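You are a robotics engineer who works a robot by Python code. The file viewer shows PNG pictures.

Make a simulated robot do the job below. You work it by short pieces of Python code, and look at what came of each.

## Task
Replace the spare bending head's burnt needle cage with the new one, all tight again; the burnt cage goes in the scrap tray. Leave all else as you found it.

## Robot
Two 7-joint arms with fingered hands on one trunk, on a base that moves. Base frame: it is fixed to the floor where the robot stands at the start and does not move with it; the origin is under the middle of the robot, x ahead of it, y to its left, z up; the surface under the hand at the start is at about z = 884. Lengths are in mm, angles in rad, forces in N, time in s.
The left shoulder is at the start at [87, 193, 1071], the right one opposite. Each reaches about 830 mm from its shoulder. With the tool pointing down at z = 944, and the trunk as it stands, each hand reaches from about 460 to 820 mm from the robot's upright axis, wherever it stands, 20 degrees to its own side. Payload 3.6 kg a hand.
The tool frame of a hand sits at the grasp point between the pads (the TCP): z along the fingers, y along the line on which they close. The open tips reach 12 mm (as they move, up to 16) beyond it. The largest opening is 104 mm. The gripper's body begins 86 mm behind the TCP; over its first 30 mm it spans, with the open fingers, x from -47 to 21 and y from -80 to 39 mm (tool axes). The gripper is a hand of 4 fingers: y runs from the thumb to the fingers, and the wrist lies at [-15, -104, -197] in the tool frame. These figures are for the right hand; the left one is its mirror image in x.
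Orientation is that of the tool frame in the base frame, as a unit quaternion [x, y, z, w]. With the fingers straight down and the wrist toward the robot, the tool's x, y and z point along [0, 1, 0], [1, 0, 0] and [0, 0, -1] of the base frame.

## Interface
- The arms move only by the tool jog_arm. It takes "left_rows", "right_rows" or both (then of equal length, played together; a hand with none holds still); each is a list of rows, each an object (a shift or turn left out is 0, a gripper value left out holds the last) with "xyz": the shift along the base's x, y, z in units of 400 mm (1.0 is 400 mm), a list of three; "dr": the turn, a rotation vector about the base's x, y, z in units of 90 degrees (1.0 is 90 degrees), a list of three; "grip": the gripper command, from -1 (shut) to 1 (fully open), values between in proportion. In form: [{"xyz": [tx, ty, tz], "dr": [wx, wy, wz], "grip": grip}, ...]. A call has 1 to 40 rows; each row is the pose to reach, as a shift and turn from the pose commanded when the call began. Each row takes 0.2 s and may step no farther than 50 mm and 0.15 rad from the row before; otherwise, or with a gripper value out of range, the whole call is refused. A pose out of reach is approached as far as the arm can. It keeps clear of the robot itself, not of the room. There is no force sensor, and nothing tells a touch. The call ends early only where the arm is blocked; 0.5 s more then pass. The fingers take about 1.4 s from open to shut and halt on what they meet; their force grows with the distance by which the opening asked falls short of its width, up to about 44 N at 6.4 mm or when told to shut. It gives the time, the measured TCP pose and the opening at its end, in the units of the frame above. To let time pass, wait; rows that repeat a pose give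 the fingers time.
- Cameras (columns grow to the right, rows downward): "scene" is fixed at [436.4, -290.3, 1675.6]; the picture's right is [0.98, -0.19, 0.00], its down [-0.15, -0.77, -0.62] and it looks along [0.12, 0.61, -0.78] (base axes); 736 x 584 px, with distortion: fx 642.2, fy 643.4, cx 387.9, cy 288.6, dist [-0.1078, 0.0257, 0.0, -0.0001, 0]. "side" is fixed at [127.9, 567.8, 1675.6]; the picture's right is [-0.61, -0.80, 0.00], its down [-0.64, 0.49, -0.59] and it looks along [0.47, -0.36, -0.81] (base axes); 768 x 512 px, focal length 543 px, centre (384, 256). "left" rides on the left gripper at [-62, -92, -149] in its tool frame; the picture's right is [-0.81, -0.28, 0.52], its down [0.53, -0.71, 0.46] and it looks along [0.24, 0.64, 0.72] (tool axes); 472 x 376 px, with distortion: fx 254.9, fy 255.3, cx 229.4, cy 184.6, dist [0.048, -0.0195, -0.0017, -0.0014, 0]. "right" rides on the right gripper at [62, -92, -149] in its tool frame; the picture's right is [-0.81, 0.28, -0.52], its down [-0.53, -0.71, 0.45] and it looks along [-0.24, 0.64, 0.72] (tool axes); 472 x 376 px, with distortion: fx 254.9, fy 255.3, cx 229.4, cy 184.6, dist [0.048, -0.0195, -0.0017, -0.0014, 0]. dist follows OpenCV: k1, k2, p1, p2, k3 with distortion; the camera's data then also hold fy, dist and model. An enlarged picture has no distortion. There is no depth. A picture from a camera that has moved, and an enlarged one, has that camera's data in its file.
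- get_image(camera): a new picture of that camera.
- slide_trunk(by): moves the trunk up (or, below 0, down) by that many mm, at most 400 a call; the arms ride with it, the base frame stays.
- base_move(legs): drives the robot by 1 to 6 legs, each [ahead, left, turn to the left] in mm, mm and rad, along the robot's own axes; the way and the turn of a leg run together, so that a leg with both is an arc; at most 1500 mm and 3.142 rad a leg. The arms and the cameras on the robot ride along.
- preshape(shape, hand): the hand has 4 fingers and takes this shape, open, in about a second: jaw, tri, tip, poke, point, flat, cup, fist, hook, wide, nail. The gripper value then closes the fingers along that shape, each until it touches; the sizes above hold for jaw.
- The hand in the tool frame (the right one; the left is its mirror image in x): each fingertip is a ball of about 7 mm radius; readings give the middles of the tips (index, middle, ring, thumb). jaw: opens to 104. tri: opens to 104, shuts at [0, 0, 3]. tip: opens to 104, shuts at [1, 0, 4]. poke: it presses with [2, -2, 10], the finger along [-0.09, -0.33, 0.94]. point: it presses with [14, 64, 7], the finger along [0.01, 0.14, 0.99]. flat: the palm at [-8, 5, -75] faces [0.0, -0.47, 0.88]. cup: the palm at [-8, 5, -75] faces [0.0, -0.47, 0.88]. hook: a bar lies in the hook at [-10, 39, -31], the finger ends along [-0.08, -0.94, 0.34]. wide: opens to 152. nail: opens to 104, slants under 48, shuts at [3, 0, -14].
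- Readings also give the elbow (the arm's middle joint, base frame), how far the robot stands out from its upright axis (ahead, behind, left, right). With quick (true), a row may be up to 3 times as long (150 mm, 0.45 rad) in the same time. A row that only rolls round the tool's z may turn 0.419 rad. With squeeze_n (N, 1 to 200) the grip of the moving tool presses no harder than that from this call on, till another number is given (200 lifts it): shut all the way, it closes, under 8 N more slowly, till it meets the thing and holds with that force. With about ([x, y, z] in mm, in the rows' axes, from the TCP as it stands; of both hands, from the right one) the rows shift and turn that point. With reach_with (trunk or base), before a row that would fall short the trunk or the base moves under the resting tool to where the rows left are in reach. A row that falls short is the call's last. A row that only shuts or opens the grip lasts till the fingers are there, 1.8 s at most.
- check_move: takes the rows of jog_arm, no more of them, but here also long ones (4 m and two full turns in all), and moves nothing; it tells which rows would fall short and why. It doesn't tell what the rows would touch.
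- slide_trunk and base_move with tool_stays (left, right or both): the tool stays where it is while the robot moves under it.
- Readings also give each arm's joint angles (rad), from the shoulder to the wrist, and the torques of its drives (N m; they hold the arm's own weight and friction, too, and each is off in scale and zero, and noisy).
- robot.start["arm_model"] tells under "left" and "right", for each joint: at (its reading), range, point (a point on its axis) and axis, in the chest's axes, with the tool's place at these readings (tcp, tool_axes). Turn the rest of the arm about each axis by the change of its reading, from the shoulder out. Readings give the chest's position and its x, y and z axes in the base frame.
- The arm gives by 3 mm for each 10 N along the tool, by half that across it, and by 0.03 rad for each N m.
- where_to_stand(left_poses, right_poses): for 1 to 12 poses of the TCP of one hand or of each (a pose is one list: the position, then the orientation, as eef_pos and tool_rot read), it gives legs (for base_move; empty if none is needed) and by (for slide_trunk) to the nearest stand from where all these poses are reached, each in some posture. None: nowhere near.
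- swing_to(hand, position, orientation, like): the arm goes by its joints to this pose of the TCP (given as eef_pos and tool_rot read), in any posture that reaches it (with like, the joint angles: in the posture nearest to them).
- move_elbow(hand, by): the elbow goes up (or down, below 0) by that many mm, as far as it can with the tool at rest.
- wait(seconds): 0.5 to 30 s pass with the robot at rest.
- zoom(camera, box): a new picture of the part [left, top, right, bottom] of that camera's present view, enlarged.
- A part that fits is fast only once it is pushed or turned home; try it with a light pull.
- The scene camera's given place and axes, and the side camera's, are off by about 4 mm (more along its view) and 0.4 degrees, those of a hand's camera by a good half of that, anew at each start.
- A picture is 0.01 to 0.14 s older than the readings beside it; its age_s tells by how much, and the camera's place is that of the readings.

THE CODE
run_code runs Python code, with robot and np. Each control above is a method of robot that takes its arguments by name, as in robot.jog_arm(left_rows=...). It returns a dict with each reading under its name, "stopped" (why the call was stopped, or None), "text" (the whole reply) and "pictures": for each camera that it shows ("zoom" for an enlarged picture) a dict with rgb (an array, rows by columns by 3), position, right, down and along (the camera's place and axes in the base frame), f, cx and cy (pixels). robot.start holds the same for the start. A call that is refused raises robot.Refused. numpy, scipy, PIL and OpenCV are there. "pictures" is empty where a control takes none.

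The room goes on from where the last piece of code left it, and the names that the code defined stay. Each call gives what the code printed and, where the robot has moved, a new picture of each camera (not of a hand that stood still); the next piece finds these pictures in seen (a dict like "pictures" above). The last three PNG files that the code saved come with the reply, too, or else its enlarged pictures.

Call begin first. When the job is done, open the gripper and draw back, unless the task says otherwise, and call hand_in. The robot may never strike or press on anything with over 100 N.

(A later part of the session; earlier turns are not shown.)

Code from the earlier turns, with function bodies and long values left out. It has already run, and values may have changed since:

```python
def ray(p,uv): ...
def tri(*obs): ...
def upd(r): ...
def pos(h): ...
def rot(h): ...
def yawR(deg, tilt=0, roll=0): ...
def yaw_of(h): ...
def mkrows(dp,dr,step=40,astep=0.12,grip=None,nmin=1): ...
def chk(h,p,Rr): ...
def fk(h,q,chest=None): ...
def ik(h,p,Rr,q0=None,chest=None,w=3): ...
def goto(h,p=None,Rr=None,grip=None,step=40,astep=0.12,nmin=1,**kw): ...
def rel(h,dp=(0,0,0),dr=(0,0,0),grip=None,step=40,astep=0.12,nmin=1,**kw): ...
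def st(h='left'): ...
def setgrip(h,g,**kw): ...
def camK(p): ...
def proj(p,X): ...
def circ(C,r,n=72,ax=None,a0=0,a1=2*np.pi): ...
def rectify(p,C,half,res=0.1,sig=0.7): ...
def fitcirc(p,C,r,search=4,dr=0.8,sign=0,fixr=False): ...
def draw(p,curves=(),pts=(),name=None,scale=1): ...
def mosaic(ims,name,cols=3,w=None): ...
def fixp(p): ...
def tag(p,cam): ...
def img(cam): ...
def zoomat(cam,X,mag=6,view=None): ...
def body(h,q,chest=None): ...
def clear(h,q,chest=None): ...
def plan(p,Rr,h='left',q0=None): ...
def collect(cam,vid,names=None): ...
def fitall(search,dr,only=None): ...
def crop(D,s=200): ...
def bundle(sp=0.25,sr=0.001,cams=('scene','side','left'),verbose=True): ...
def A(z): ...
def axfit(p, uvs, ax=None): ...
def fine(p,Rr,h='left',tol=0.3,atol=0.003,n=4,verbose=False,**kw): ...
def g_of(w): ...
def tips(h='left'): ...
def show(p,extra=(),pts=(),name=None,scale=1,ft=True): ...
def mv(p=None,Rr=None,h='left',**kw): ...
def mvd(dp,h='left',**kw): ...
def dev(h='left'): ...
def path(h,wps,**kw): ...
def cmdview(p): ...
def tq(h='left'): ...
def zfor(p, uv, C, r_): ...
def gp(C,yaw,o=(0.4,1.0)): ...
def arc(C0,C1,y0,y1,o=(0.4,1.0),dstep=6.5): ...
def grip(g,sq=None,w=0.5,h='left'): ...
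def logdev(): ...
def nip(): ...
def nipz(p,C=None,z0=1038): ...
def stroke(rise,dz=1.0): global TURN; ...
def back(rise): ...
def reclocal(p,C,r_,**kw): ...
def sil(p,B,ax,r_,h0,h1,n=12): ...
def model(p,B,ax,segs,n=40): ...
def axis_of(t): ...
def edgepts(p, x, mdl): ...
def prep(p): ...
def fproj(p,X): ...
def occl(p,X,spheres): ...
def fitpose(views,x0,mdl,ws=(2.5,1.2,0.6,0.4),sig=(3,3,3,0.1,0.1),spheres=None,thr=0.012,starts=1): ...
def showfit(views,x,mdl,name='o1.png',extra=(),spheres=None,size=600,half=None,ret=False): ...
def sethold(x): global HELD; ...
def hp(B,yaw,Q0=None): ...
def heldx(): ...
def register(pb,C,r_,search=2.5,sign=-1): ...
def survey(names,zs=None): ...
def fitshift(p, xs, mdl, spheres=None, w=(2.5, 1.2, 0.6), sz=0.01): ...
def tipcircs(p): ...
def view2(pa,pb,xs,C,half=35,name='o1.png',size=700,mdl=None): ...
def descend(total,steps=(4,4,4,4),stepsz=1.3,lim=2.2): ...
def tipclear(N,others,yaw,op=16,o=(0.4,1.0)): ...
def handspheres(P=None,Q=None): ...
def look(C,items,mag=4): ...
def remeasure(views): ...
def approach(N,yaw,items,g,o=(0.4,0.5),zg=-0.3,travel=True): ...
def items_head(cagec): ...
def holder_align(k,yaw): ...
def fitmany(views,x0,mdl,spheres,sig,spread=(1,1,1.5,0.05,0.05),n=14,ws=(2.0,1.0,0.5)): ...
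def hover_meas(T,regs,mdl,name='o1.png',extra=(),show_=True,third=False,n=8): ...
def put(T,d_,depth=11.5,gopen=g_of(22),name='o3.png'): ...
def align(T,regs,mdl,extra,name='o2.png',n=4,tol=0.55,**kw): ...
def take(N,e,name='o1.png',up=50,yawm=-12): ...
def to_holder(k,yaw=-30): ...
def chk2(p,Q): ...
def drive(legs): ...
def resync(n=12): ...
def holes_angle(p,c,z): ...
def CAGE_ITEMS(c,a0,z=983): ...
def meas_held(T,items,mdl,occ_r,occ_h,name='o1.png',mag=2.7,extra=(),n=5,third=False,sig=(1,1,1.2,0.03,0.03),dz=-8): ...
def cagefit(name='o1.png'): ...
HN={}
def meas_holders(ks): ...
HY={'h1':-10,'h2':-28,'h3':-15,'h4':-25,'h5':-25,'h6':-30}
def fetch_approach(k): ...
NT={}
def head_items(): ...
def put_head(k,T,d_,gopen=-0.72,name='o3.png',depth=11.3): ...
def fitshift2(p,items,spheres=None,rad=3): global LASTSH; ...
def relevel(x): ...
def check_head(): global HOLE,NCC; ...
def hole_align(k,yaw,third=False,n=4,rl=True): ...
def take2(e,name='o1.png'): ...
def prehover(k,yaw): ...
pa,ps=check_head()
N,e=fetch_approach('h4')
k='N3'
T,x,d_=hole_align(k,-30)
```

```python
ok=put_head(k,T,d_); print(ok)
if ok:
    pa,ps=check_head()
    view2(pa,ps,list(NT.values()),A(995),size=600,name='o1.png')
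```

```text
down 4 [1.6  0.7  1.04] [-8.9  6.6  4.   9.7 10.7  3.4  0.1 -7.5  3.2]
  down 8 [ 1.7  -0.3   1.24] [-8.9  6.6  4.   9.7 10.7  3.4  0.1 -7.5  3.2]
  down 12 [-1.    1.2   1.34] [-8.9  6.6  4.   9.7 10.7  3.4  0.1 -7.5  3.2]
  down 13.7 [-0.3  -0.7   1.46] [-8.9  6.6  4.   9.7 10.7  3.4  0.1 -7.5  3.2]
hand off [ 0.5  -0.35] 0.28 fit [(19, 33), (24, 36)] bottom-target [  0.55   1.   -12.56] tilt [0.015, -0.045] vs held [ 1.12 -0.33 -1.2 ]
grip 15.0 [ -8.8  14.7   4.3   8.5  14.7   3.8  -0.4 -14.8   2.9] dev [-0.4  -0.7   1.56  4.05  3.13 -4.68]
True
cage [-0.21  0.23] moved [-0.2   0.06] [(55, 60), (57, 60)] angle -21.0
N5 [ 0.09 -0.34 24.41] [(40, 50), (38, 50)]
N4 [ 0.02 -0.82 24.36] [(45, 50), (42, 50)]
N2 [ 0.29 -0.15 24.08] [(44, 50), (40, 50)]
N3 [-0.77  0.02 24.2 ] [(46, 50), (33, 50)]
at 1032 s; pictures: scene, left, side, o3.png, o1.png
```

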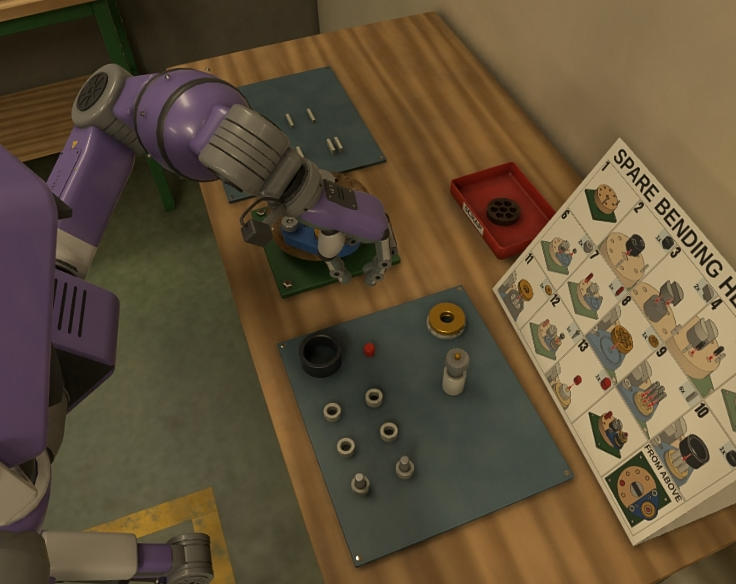

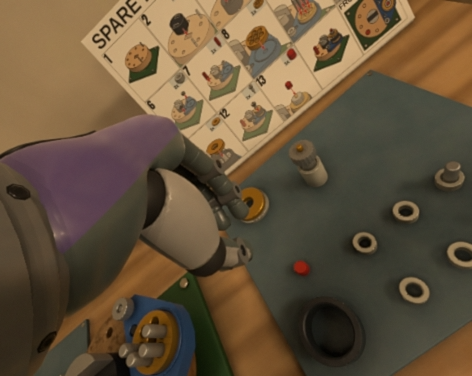

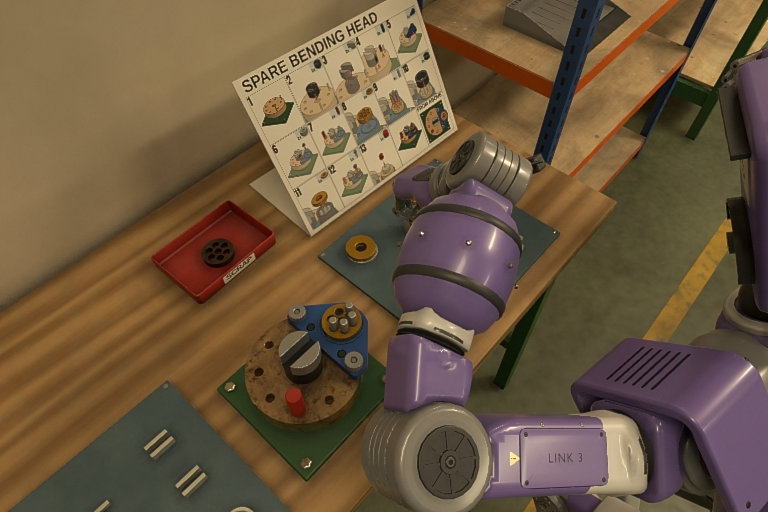

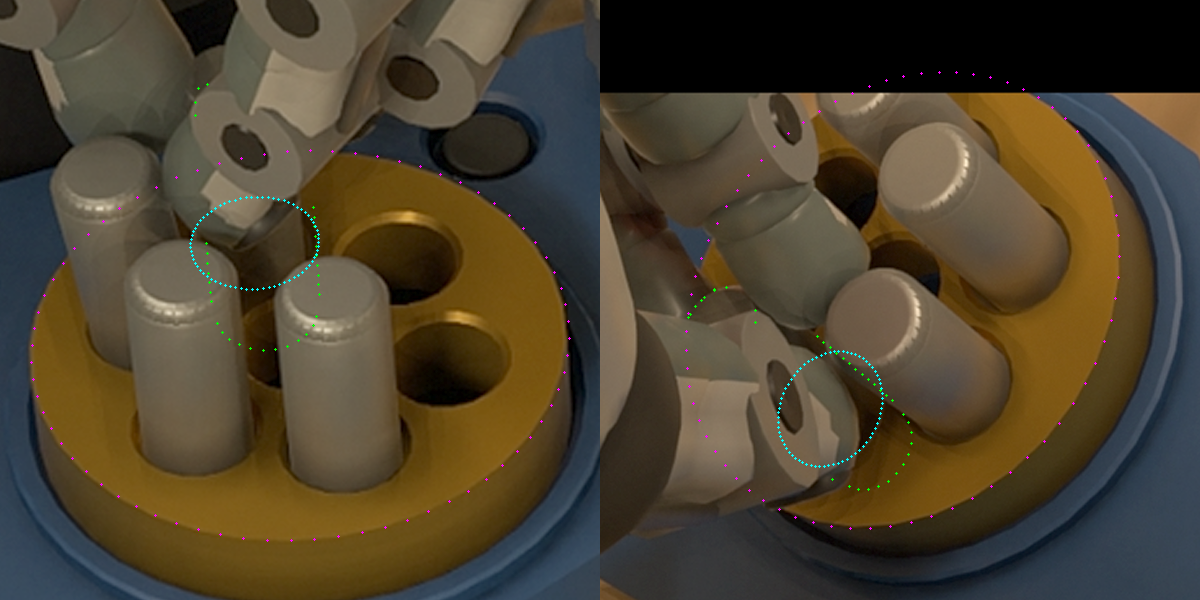

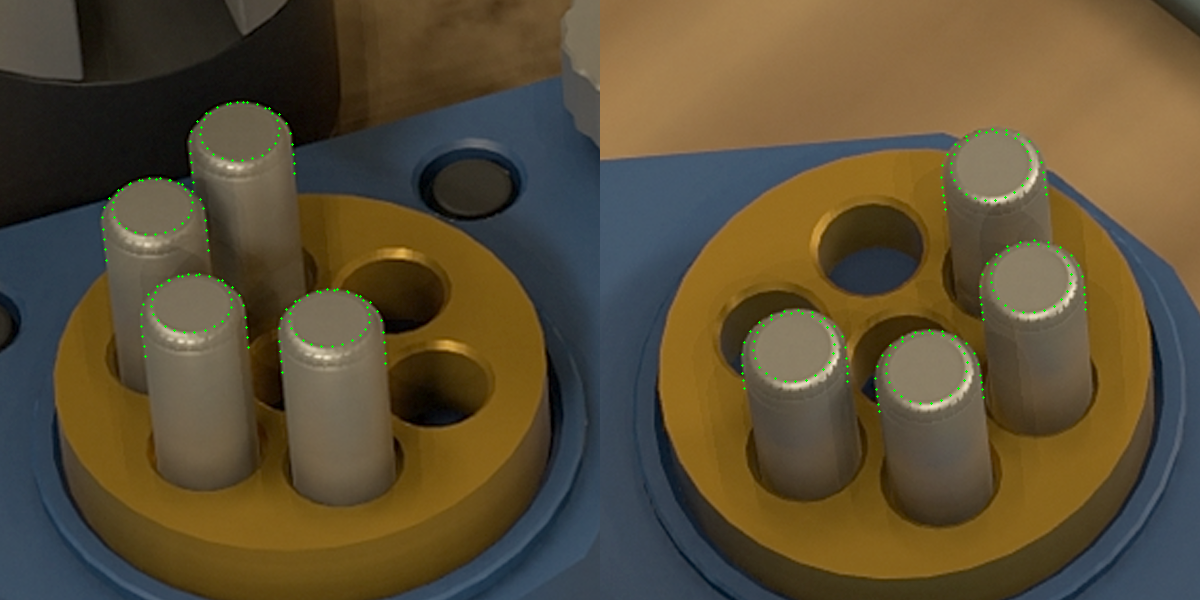

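```python
N,e=fetch_approach('h5')
```

```text
grip 17.4 [ -8.4  16.4   4.    8.4  15.9   3.3   0.2 -17.5   3.1] dev [ 1.5  -0.7   1.9  -1.41  4.24 -8.49]
hand off its command by [0.4 0.3] 0.299 71 dev [-0.05  0.12  0.98]
hand off its command by [ 1.05 -0.3 ] 0.281 76 dev [ 1.15 -0.98  0.58]
tips [ -8.4  16.4   4.    8.4  15.9   3.3   0.2 -17.5   3.1]
hand off its command by [ 0.45 -0.3 ] 0.282 82 dev [1.5  0.12 0.98]
[-0.6  0.   0. ]
at 1042 s; pictures: scene, left, side, o1.png
```

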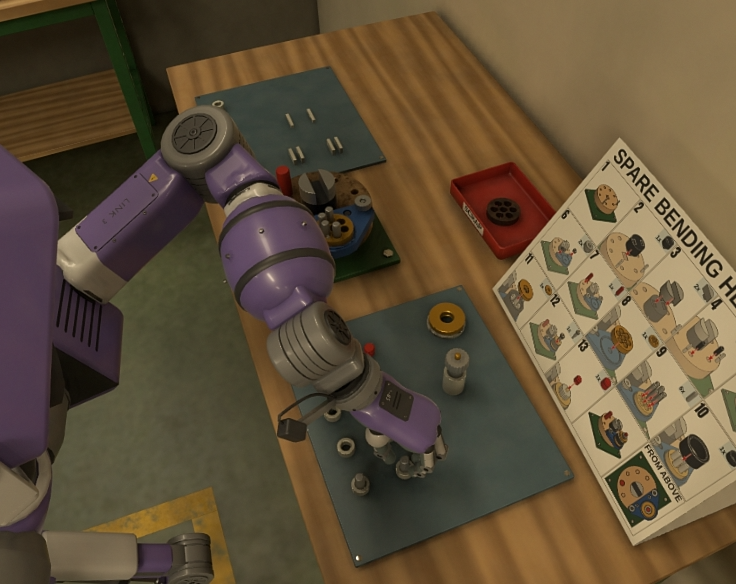

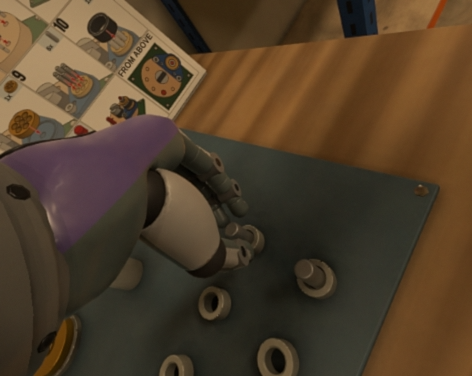

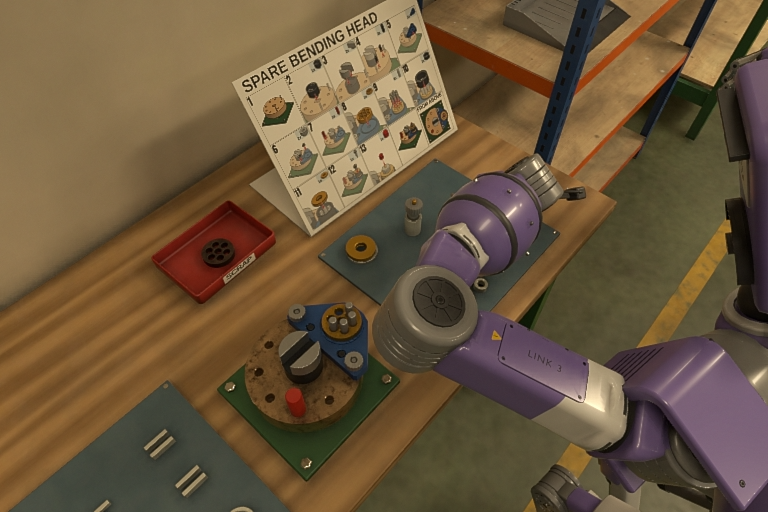

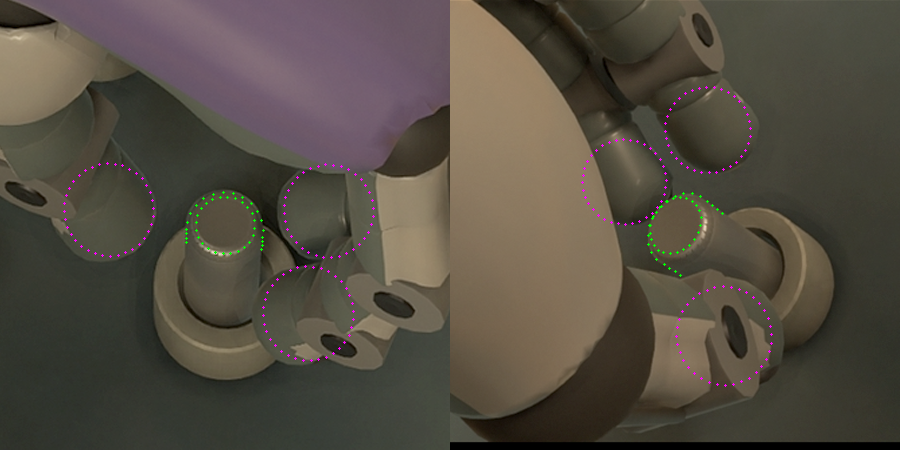

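```python
x,q=take2(e)
k='N1'
T,x,d_,ex=prehover(k,40)
```

```text
grip 4.3 [ -9.1   7.4   3.9   9.1   8.6   3.9  -0.1 -10.    3.3] dev [ 1.68  0.22  2.38 -0.46  4.45 -1.16]
[ 0.48 -0.08 -0.22] [-9.1  7.4  3.9  9.1  8.6  3.9  0.5 -9.6  3.1]
in hand [(45, 50), (25, 42)] [ 1.57 -0.16  0.31 -0.01  0.  ] [-0.009, 0.002] w 2.4
held at [ 0.11  1.88 -0.51] axis [0.0, -0.01, -1.0]
hand off [0.5 0.5] 0.3 fit [(48, 55), (40, 44)] bottom-target [-1.54  0.26 10.26] tilt [0.015, -0.01] vs held [-1.49 -0.59  0.26]
held at [-0.6   0.44 -0.76] axis [-0.008, 0.007, -1.0]
left t 1061.3 pos [ 489.8  389.  1026.2] yaw 39.6 zax [0.011, -0.001, -1.0] w 2.7 q [-0.26  1.82  1.3   1.99  1.26 -1.7   1.24]
[ 1.04 -0.07  0.97  1.35 -0.58 -7.23]
hand off [-0.55  1.35] 0.28 fit [(45, 52), (39, 44), (29, 47)] bottom-target [-0.96  1.6   6.27] tilt [0.024, 0.009] vs held [ 0.46  0.56 -0.75]
at 1062 s; pictures: scene, left, side, o1.png, o2.png
```

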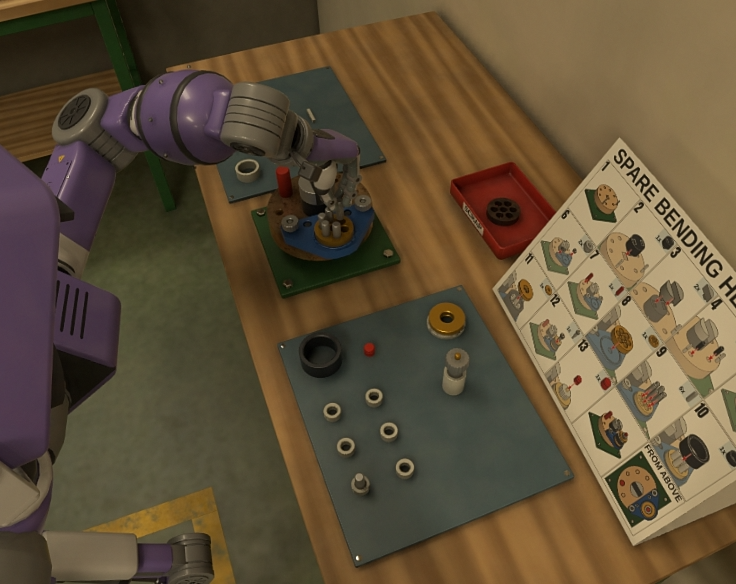

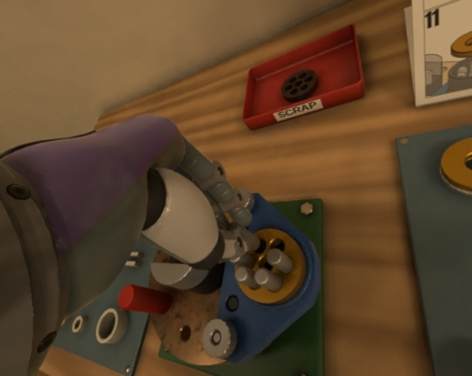

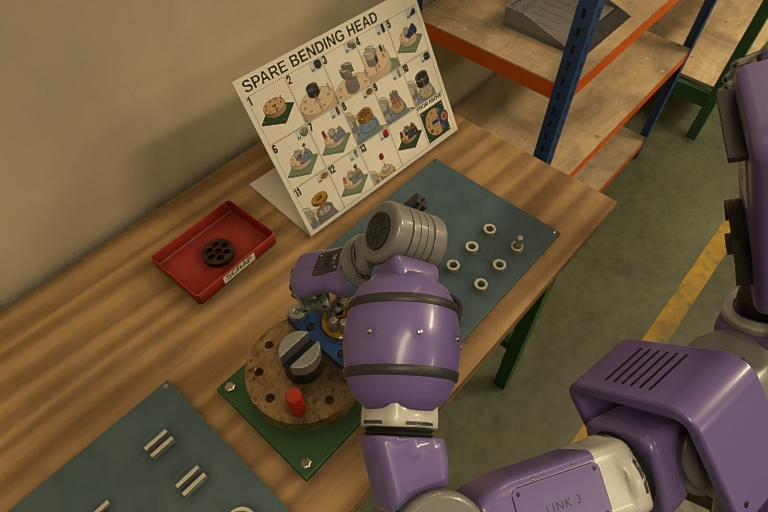

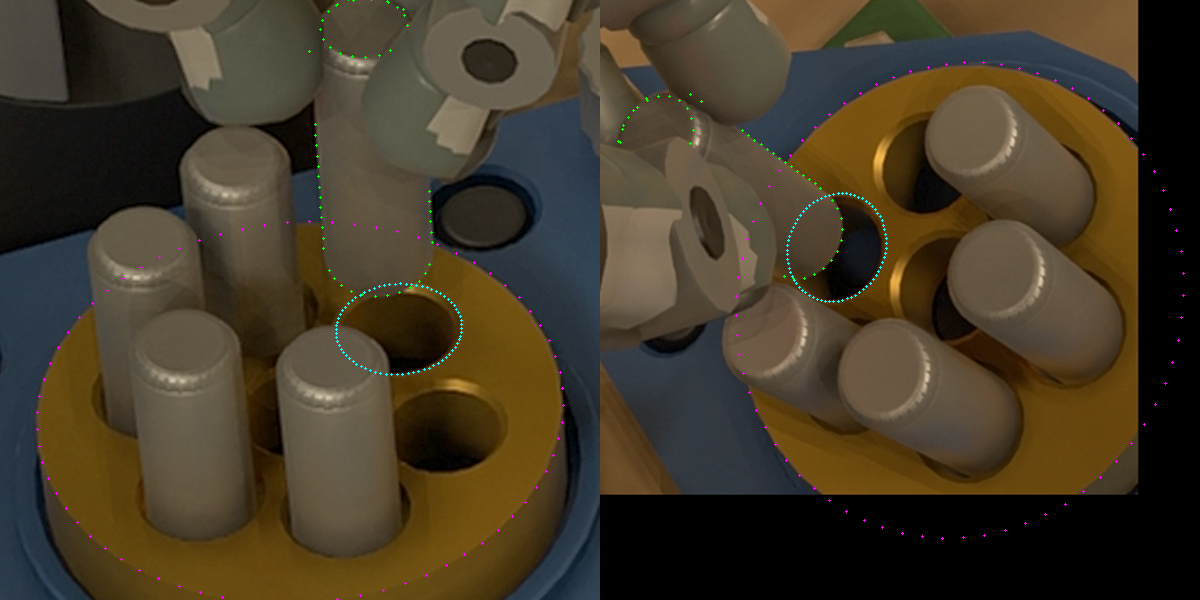

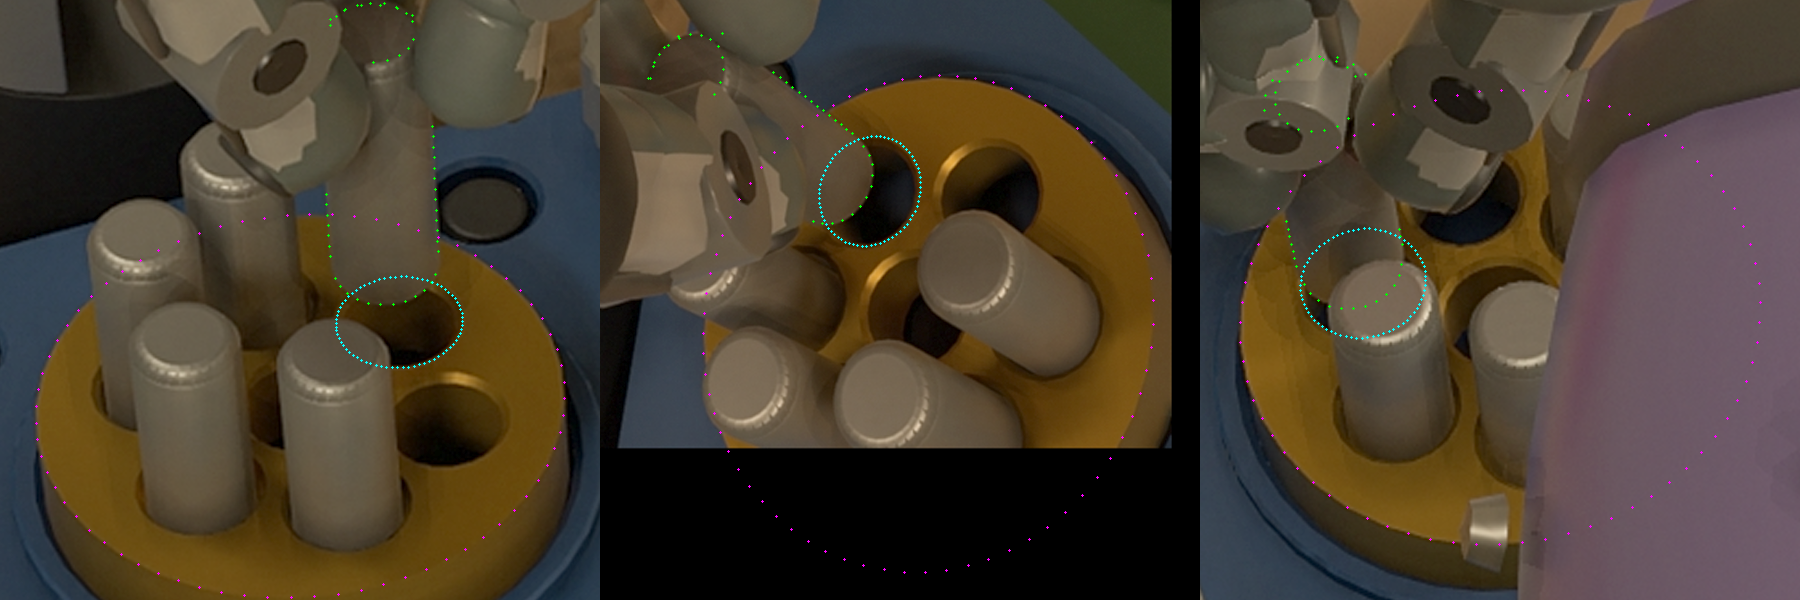

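```python
x,d_=align(T,head_items(),None,ex,tol=0.6,third=True,n=4)
print(d_, dev())
```

```text
hand off [-0.5  1.4] 0.28 fit [(44, 52), (41, 45), (26, 47)] bottom-target [-0.93  1.58  6.4 ] tilt [0.021, 0.003] vs held [ 0.32  0.3  -0.61]
hand off [-0.7  1.5] 0.29 fit [(40, 53), (37, 43), (31, 45)] bottom-target [0.5  0.68 2.55] tilt [-0.003, 0.012] vs held [ 0.43  0.71 -0.95]
hand off [-0.55  0.9 ] 0.28 fit [(44, 52), (37, 44), (31, 47)] bottom-target [ 0.39 -0.26  2.7 ] tilt [-0.01, -0.003] vs held [ 0.28  0.31 -0.8 ]
[ 0.39 -0.26  2.7 ] [ 1.34 -0.09  1.77 -1.31 -1.55 -7.24]
at 1065 s; pictures: scene, left, side, o2.png
```

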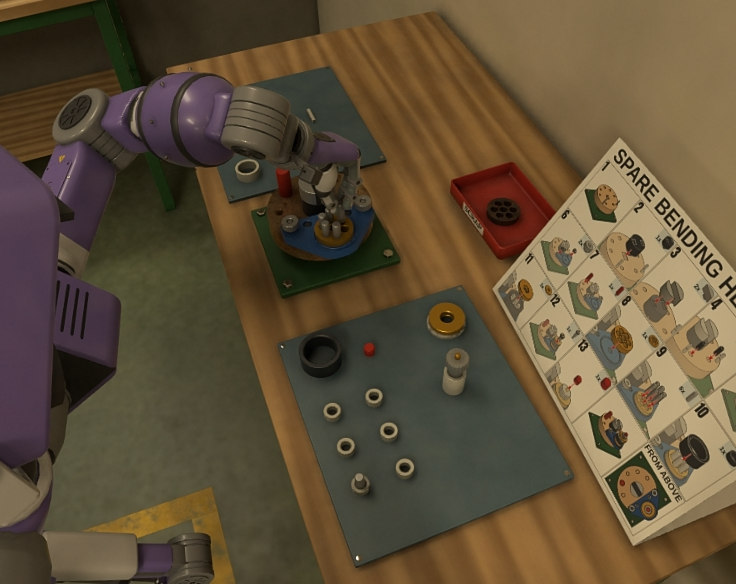

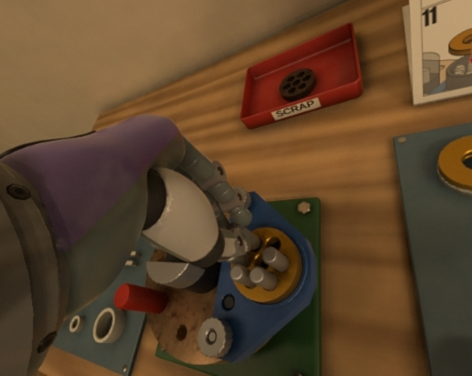

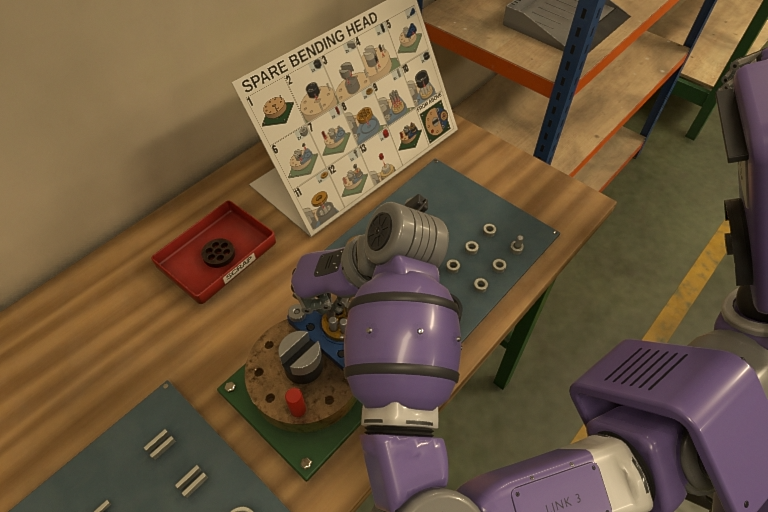

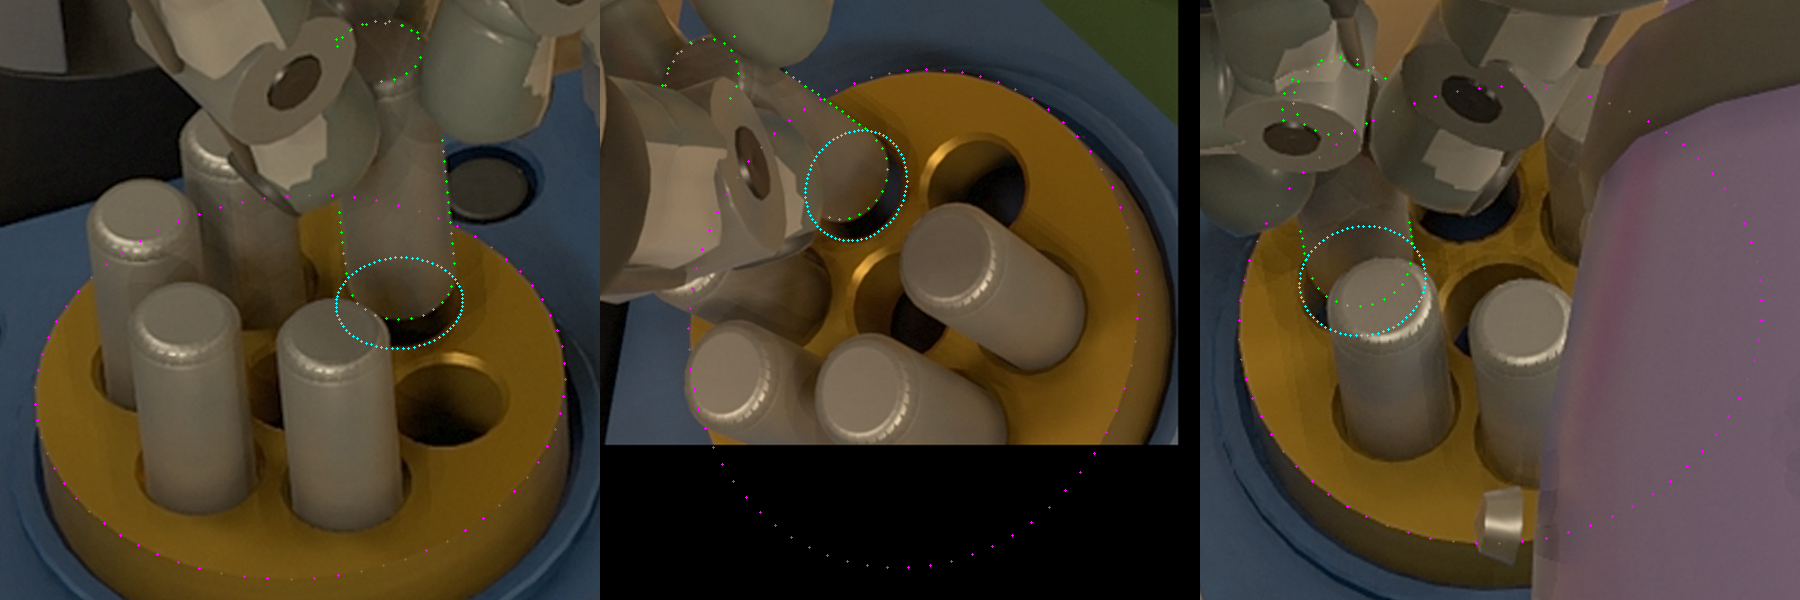

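```python
ok=descend(d_[2]+10.5,lim=2.7); print(ok)
x,d2=hover_meas(T,head_items(),None,extra=ex,name='o3.png',n=4,third=True)
```

```text
down 4 [2.04 1.11 0.87] [ -9.1   7.4   3.9   9.4   8.4   4.5   0.3 -10.7   3. ]
  down 8 [ 1.74 -0.29 -0.13] [ -9.1   7.4   3.9   9.4   8.4   4.5   0.3 -10.7   3. ]
  down 12 [0.54 0.01 0.87] [ -9.1   7.4   3.9   9.4   8.4   4.5   0.3 -10.7   3. ]
  down 13.2 [ 0.24 -0.79  0.66] [ -9.1   7.4   3.9   9.4   8.4   4.5   0.3 -10.7   3. ]
True
hand off [-0.6   1.05] 0.28 fit [(35, 52), (28, 45), (28, 46)] bottom-target [-0.02 -0.01 -9.68] tilt [0.01, -0.026] vs held [ 0.64 -0.43 -0.  ]
at 1069 s; pictures: scene, left, side, o3.png
```

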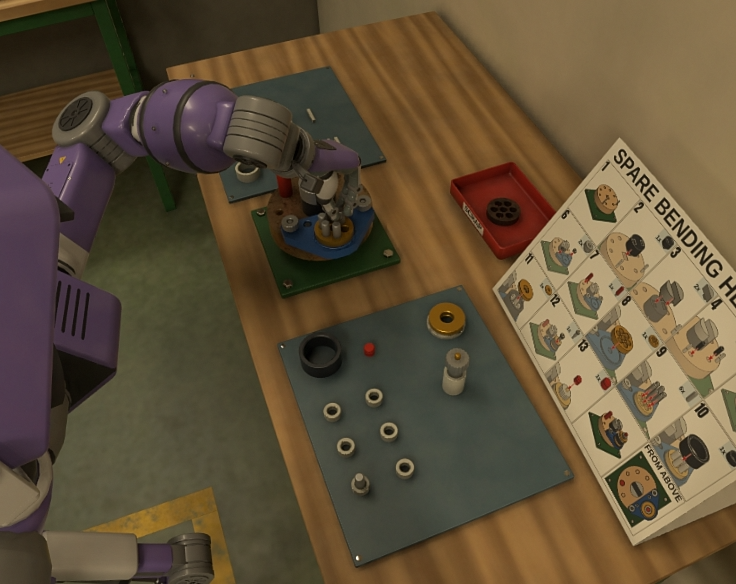

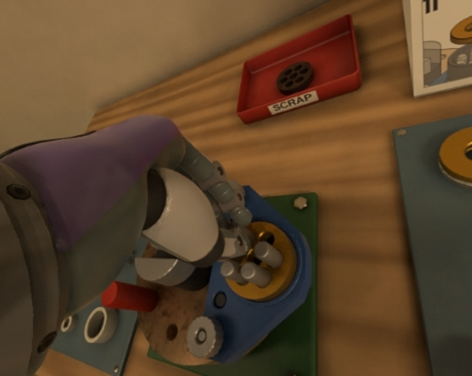

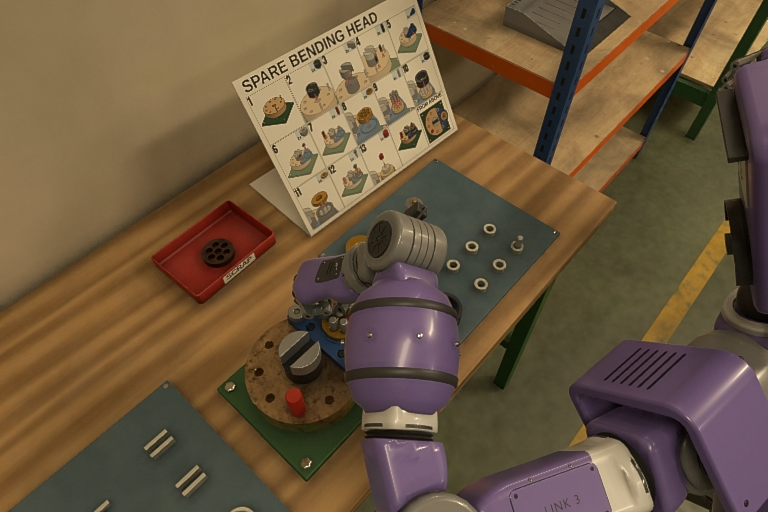

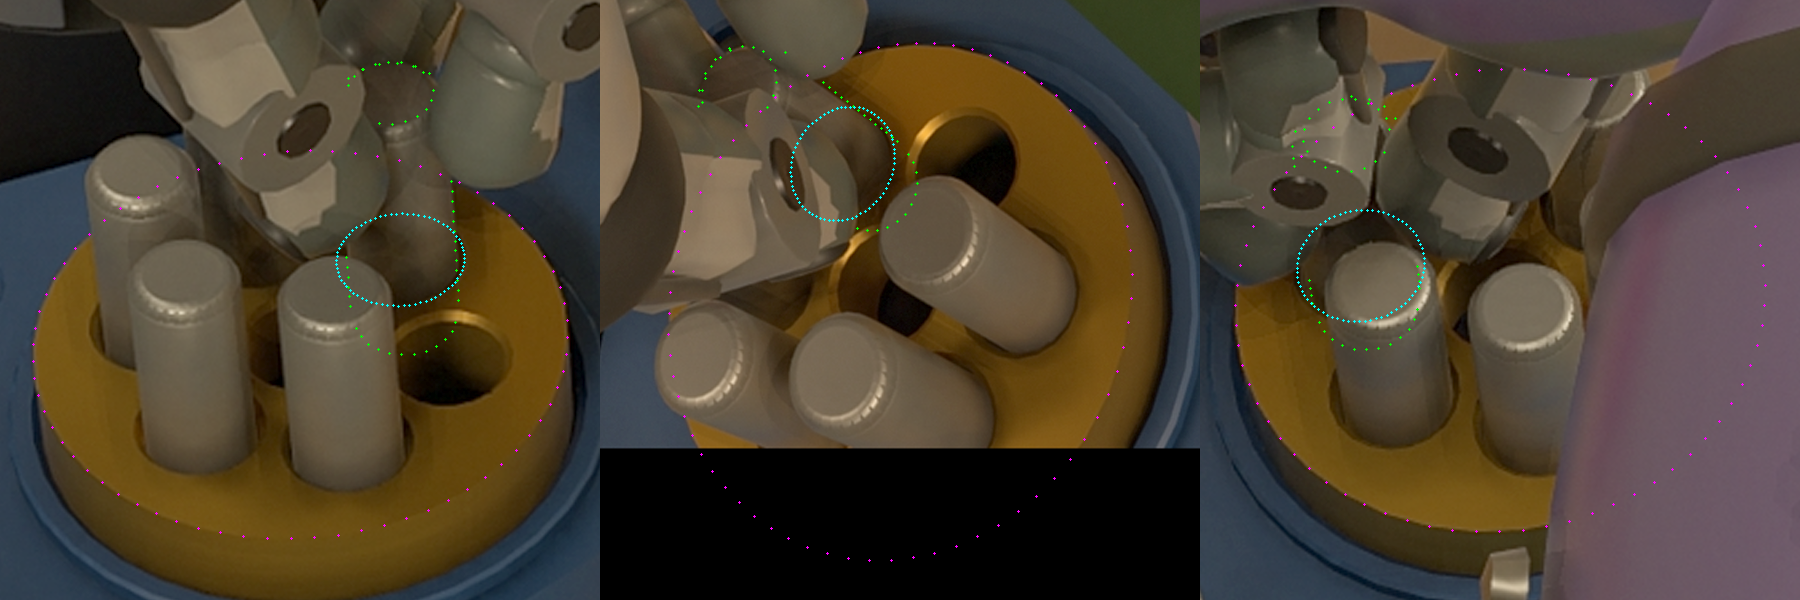

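```python
mvd((0,0,-0.7),step=1)
grip(-0.74,w=0.8); print(tips()[[0,1,3]].ravel())
mvd((0,0,14),step=2); mvd((0,0,40),step=10)
NT[k]=np.r_[T[:2],1007.3,0,0]
pa,ps=check_head()
view2(pa,ps,list(NT.values()),A(995),size=600,name='o1.png')
```

```text
grip 14.7 [ -8.1  14.    4.1   8.3  14.2   4.7  -0.5 -15.6   3.5] dev [ 0.34 -0.89  0.96 -1.31 -1.55 -7.24]
[ -8.1  14.    4.1   8.3  14.2   4.7  -0.5 -15.6   3.5]
cage [-0.14  0.28] moved [0.07 0.05] [(49, 60), (55, 60)] angle -21.0
N5 [ 0.08 -0.4  24.46] [(43, 50), (40, 50)]
N4 [ 0.03 -0.85 24.34] [(45, 50), (41, 50)]
N2 [ 0.26 -0.19 24.05] [(44, 50), (39, 50)]
N3 [-0.81  0.02 24.42] [(45, 50), (38, 50)]
N1 [ 0.13 -0.04 24.38] [(43, 50), (34, 50)]
at 1077 s; pictures: scene, left, side, o1.png
```

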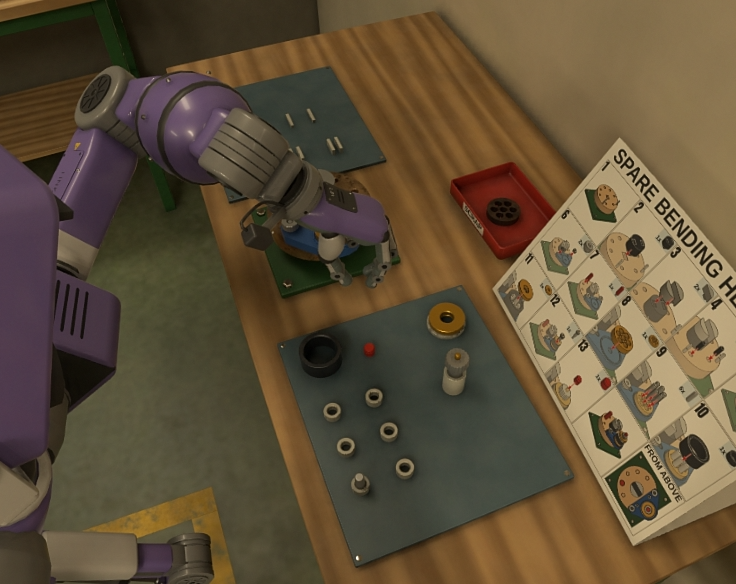

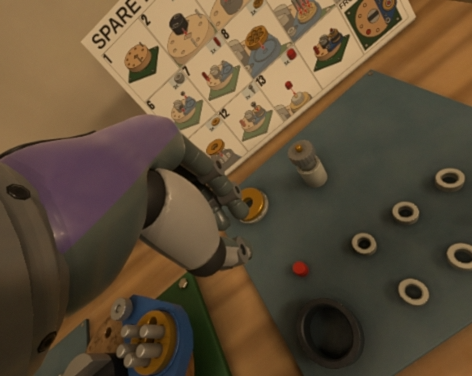

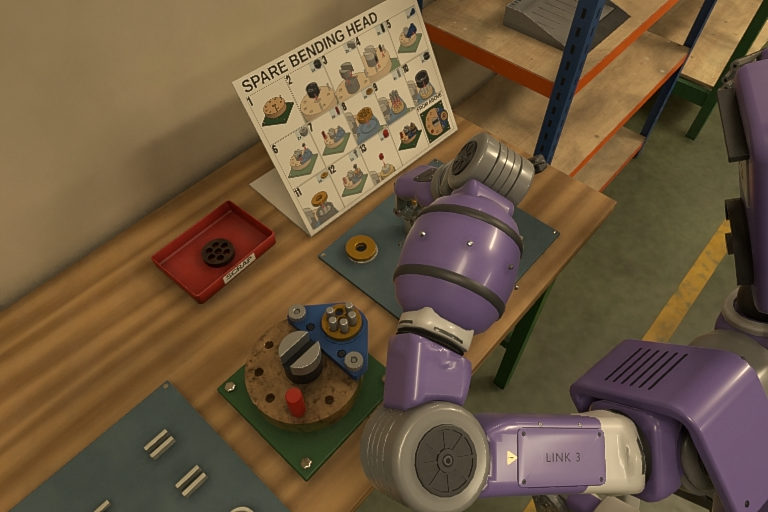

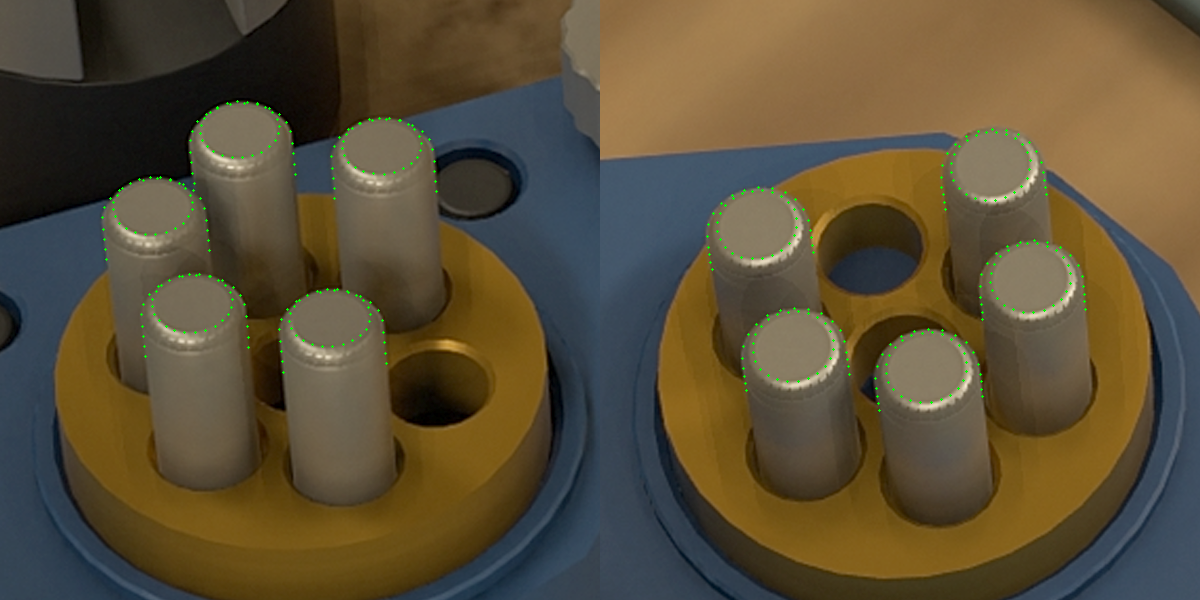

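```python
N,e=fetch_approach('h6')
```

```text
grip 19.3 [ -9.7  16.6   3.3   9.2  15.6   4.5  -0.6 -16.9   2.7] dev [ 1.3  -2.7  -0.2  -5.66  2.83 -2.83]
hand off its command by [ 0.7  -0.05] 0.33 66 dev [1.23 0.19 1.32]
hand off its command by [ 0.3 -0.6] 0.299 75 dev [-0.17 -0.26  1.02]
tips [ -9.7  16.6   3.3   9.2  15.6   4.5  -0.6 -16.9   2.7]
hand off its command by [ 0.9 -0.2] 0.299 77 dev [-0.27  0.19  2.32]
[0.6 0.4 0. ]
at 1088 s; pictures: scene, left, side, o1.png
```

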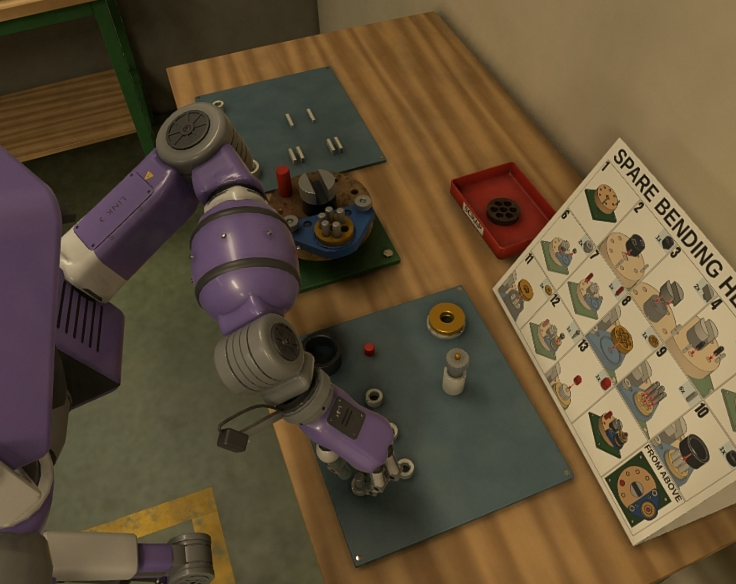

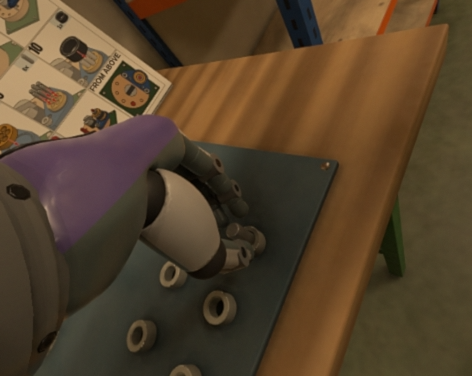

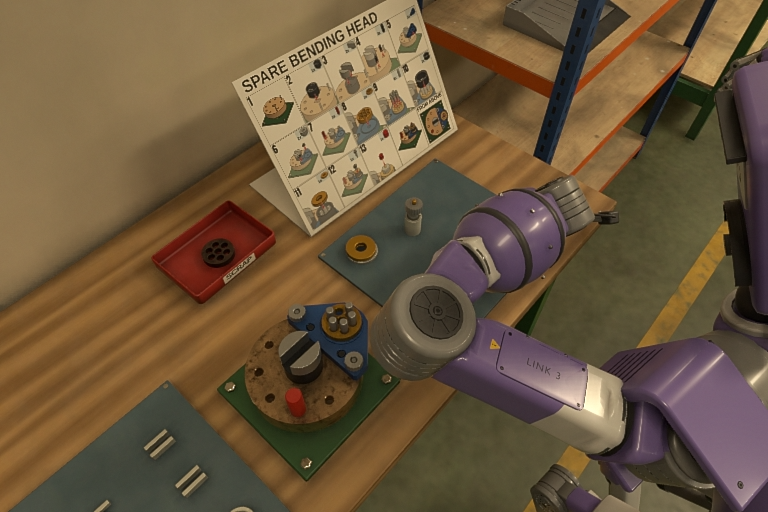

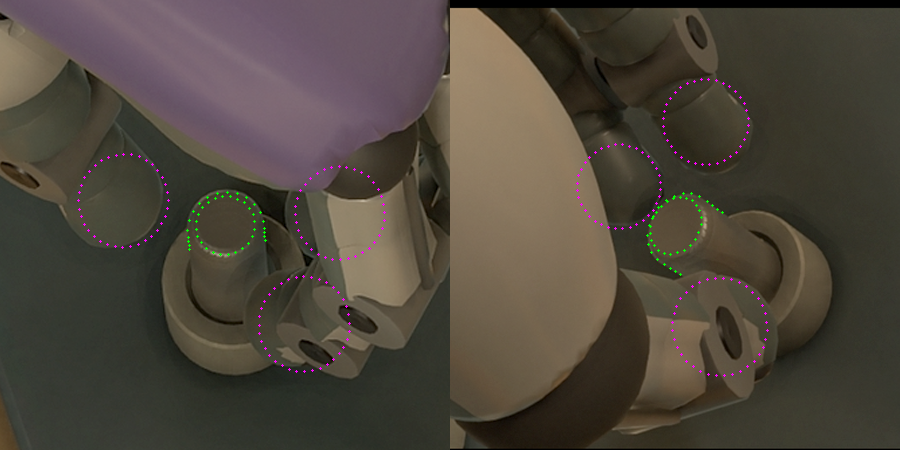

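```python
x,q=take2(e)
k='N0'
T,x,d_=hole_align(k,-20)
```

```text
grip 4.1 [ -8.7   7.4   4.1   8.6   9.    4.    0.1 -10.4   3.5] dev [ 0.85  0.77  0.12 -0.27  4.46  1.76]
[ 1.05 -0.83  1.52] [ -8.7   7.4   4.1   8.6   9.    4.    0.1 -10.4   3.5]
in hand [(43, 53), (39, 45)] [-0.83  0.14  0.18 -0.04 -0.03] [-0.039, -0.034] w 3.9
held at [-0.01 -0.54 -0.38] axis [-0.04, -0.033, -0.999]
left t 1103.4 pos [ 493.   372.7 1024.2] yaw -20.0 zax [-0.04, -0.026, -0.999] w 5.0 q [-0.35  1.73  1.4   1.75  1.77 -1.36  0.04]
[ 0.46 -0.25 -1.4   0.8  -3.89  0.9 ]
hand off [-0.35 -0.15] 0.3 fit [(46, 53), (32, 47)] bottom-target [-1.18 -0.81  6.1 ] tilt [0.047, 0.024] vs held [ 0.87  0.2  -0.95]
held at [0.52 0.23 0.53] axis [-0.001, 0.004, -1.0]
hand off [0.25 0.6 ] 0.3 fit [(48, 54), (42, 49)] bottom-target [-0.98 -0.04  6.6 ] tilt [0.006, -0.005] vs held [-0.2  -0.16  0.5 ]
hand off [ 0.95 -0.15] 0.29 fit [(44, 56), (39, 50)] bottom-target [ 0.06 -0.72  3.72] tilt [0.009, -0.01] vs held [-0.43 -0.29  1.12]
hand off [0.25 0.55] 0.29 fit [(52, 56), (38, 49)] bottom-target [-0.75  0.39  2.93] tilt [0.006, -0.008] vs held [-0.61 -0.3   1.36]
hand off [ 0.05 -0.5 ] 0.29 fit [(46, 52), (34, 48)] bottom-target [0.36 1.72 2.11] tilt [0.001, -0.085] vs held [-0.   -0.44  0.63]
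at 1109 s; pictures: scene, left, side, o1.png, o2.png
```

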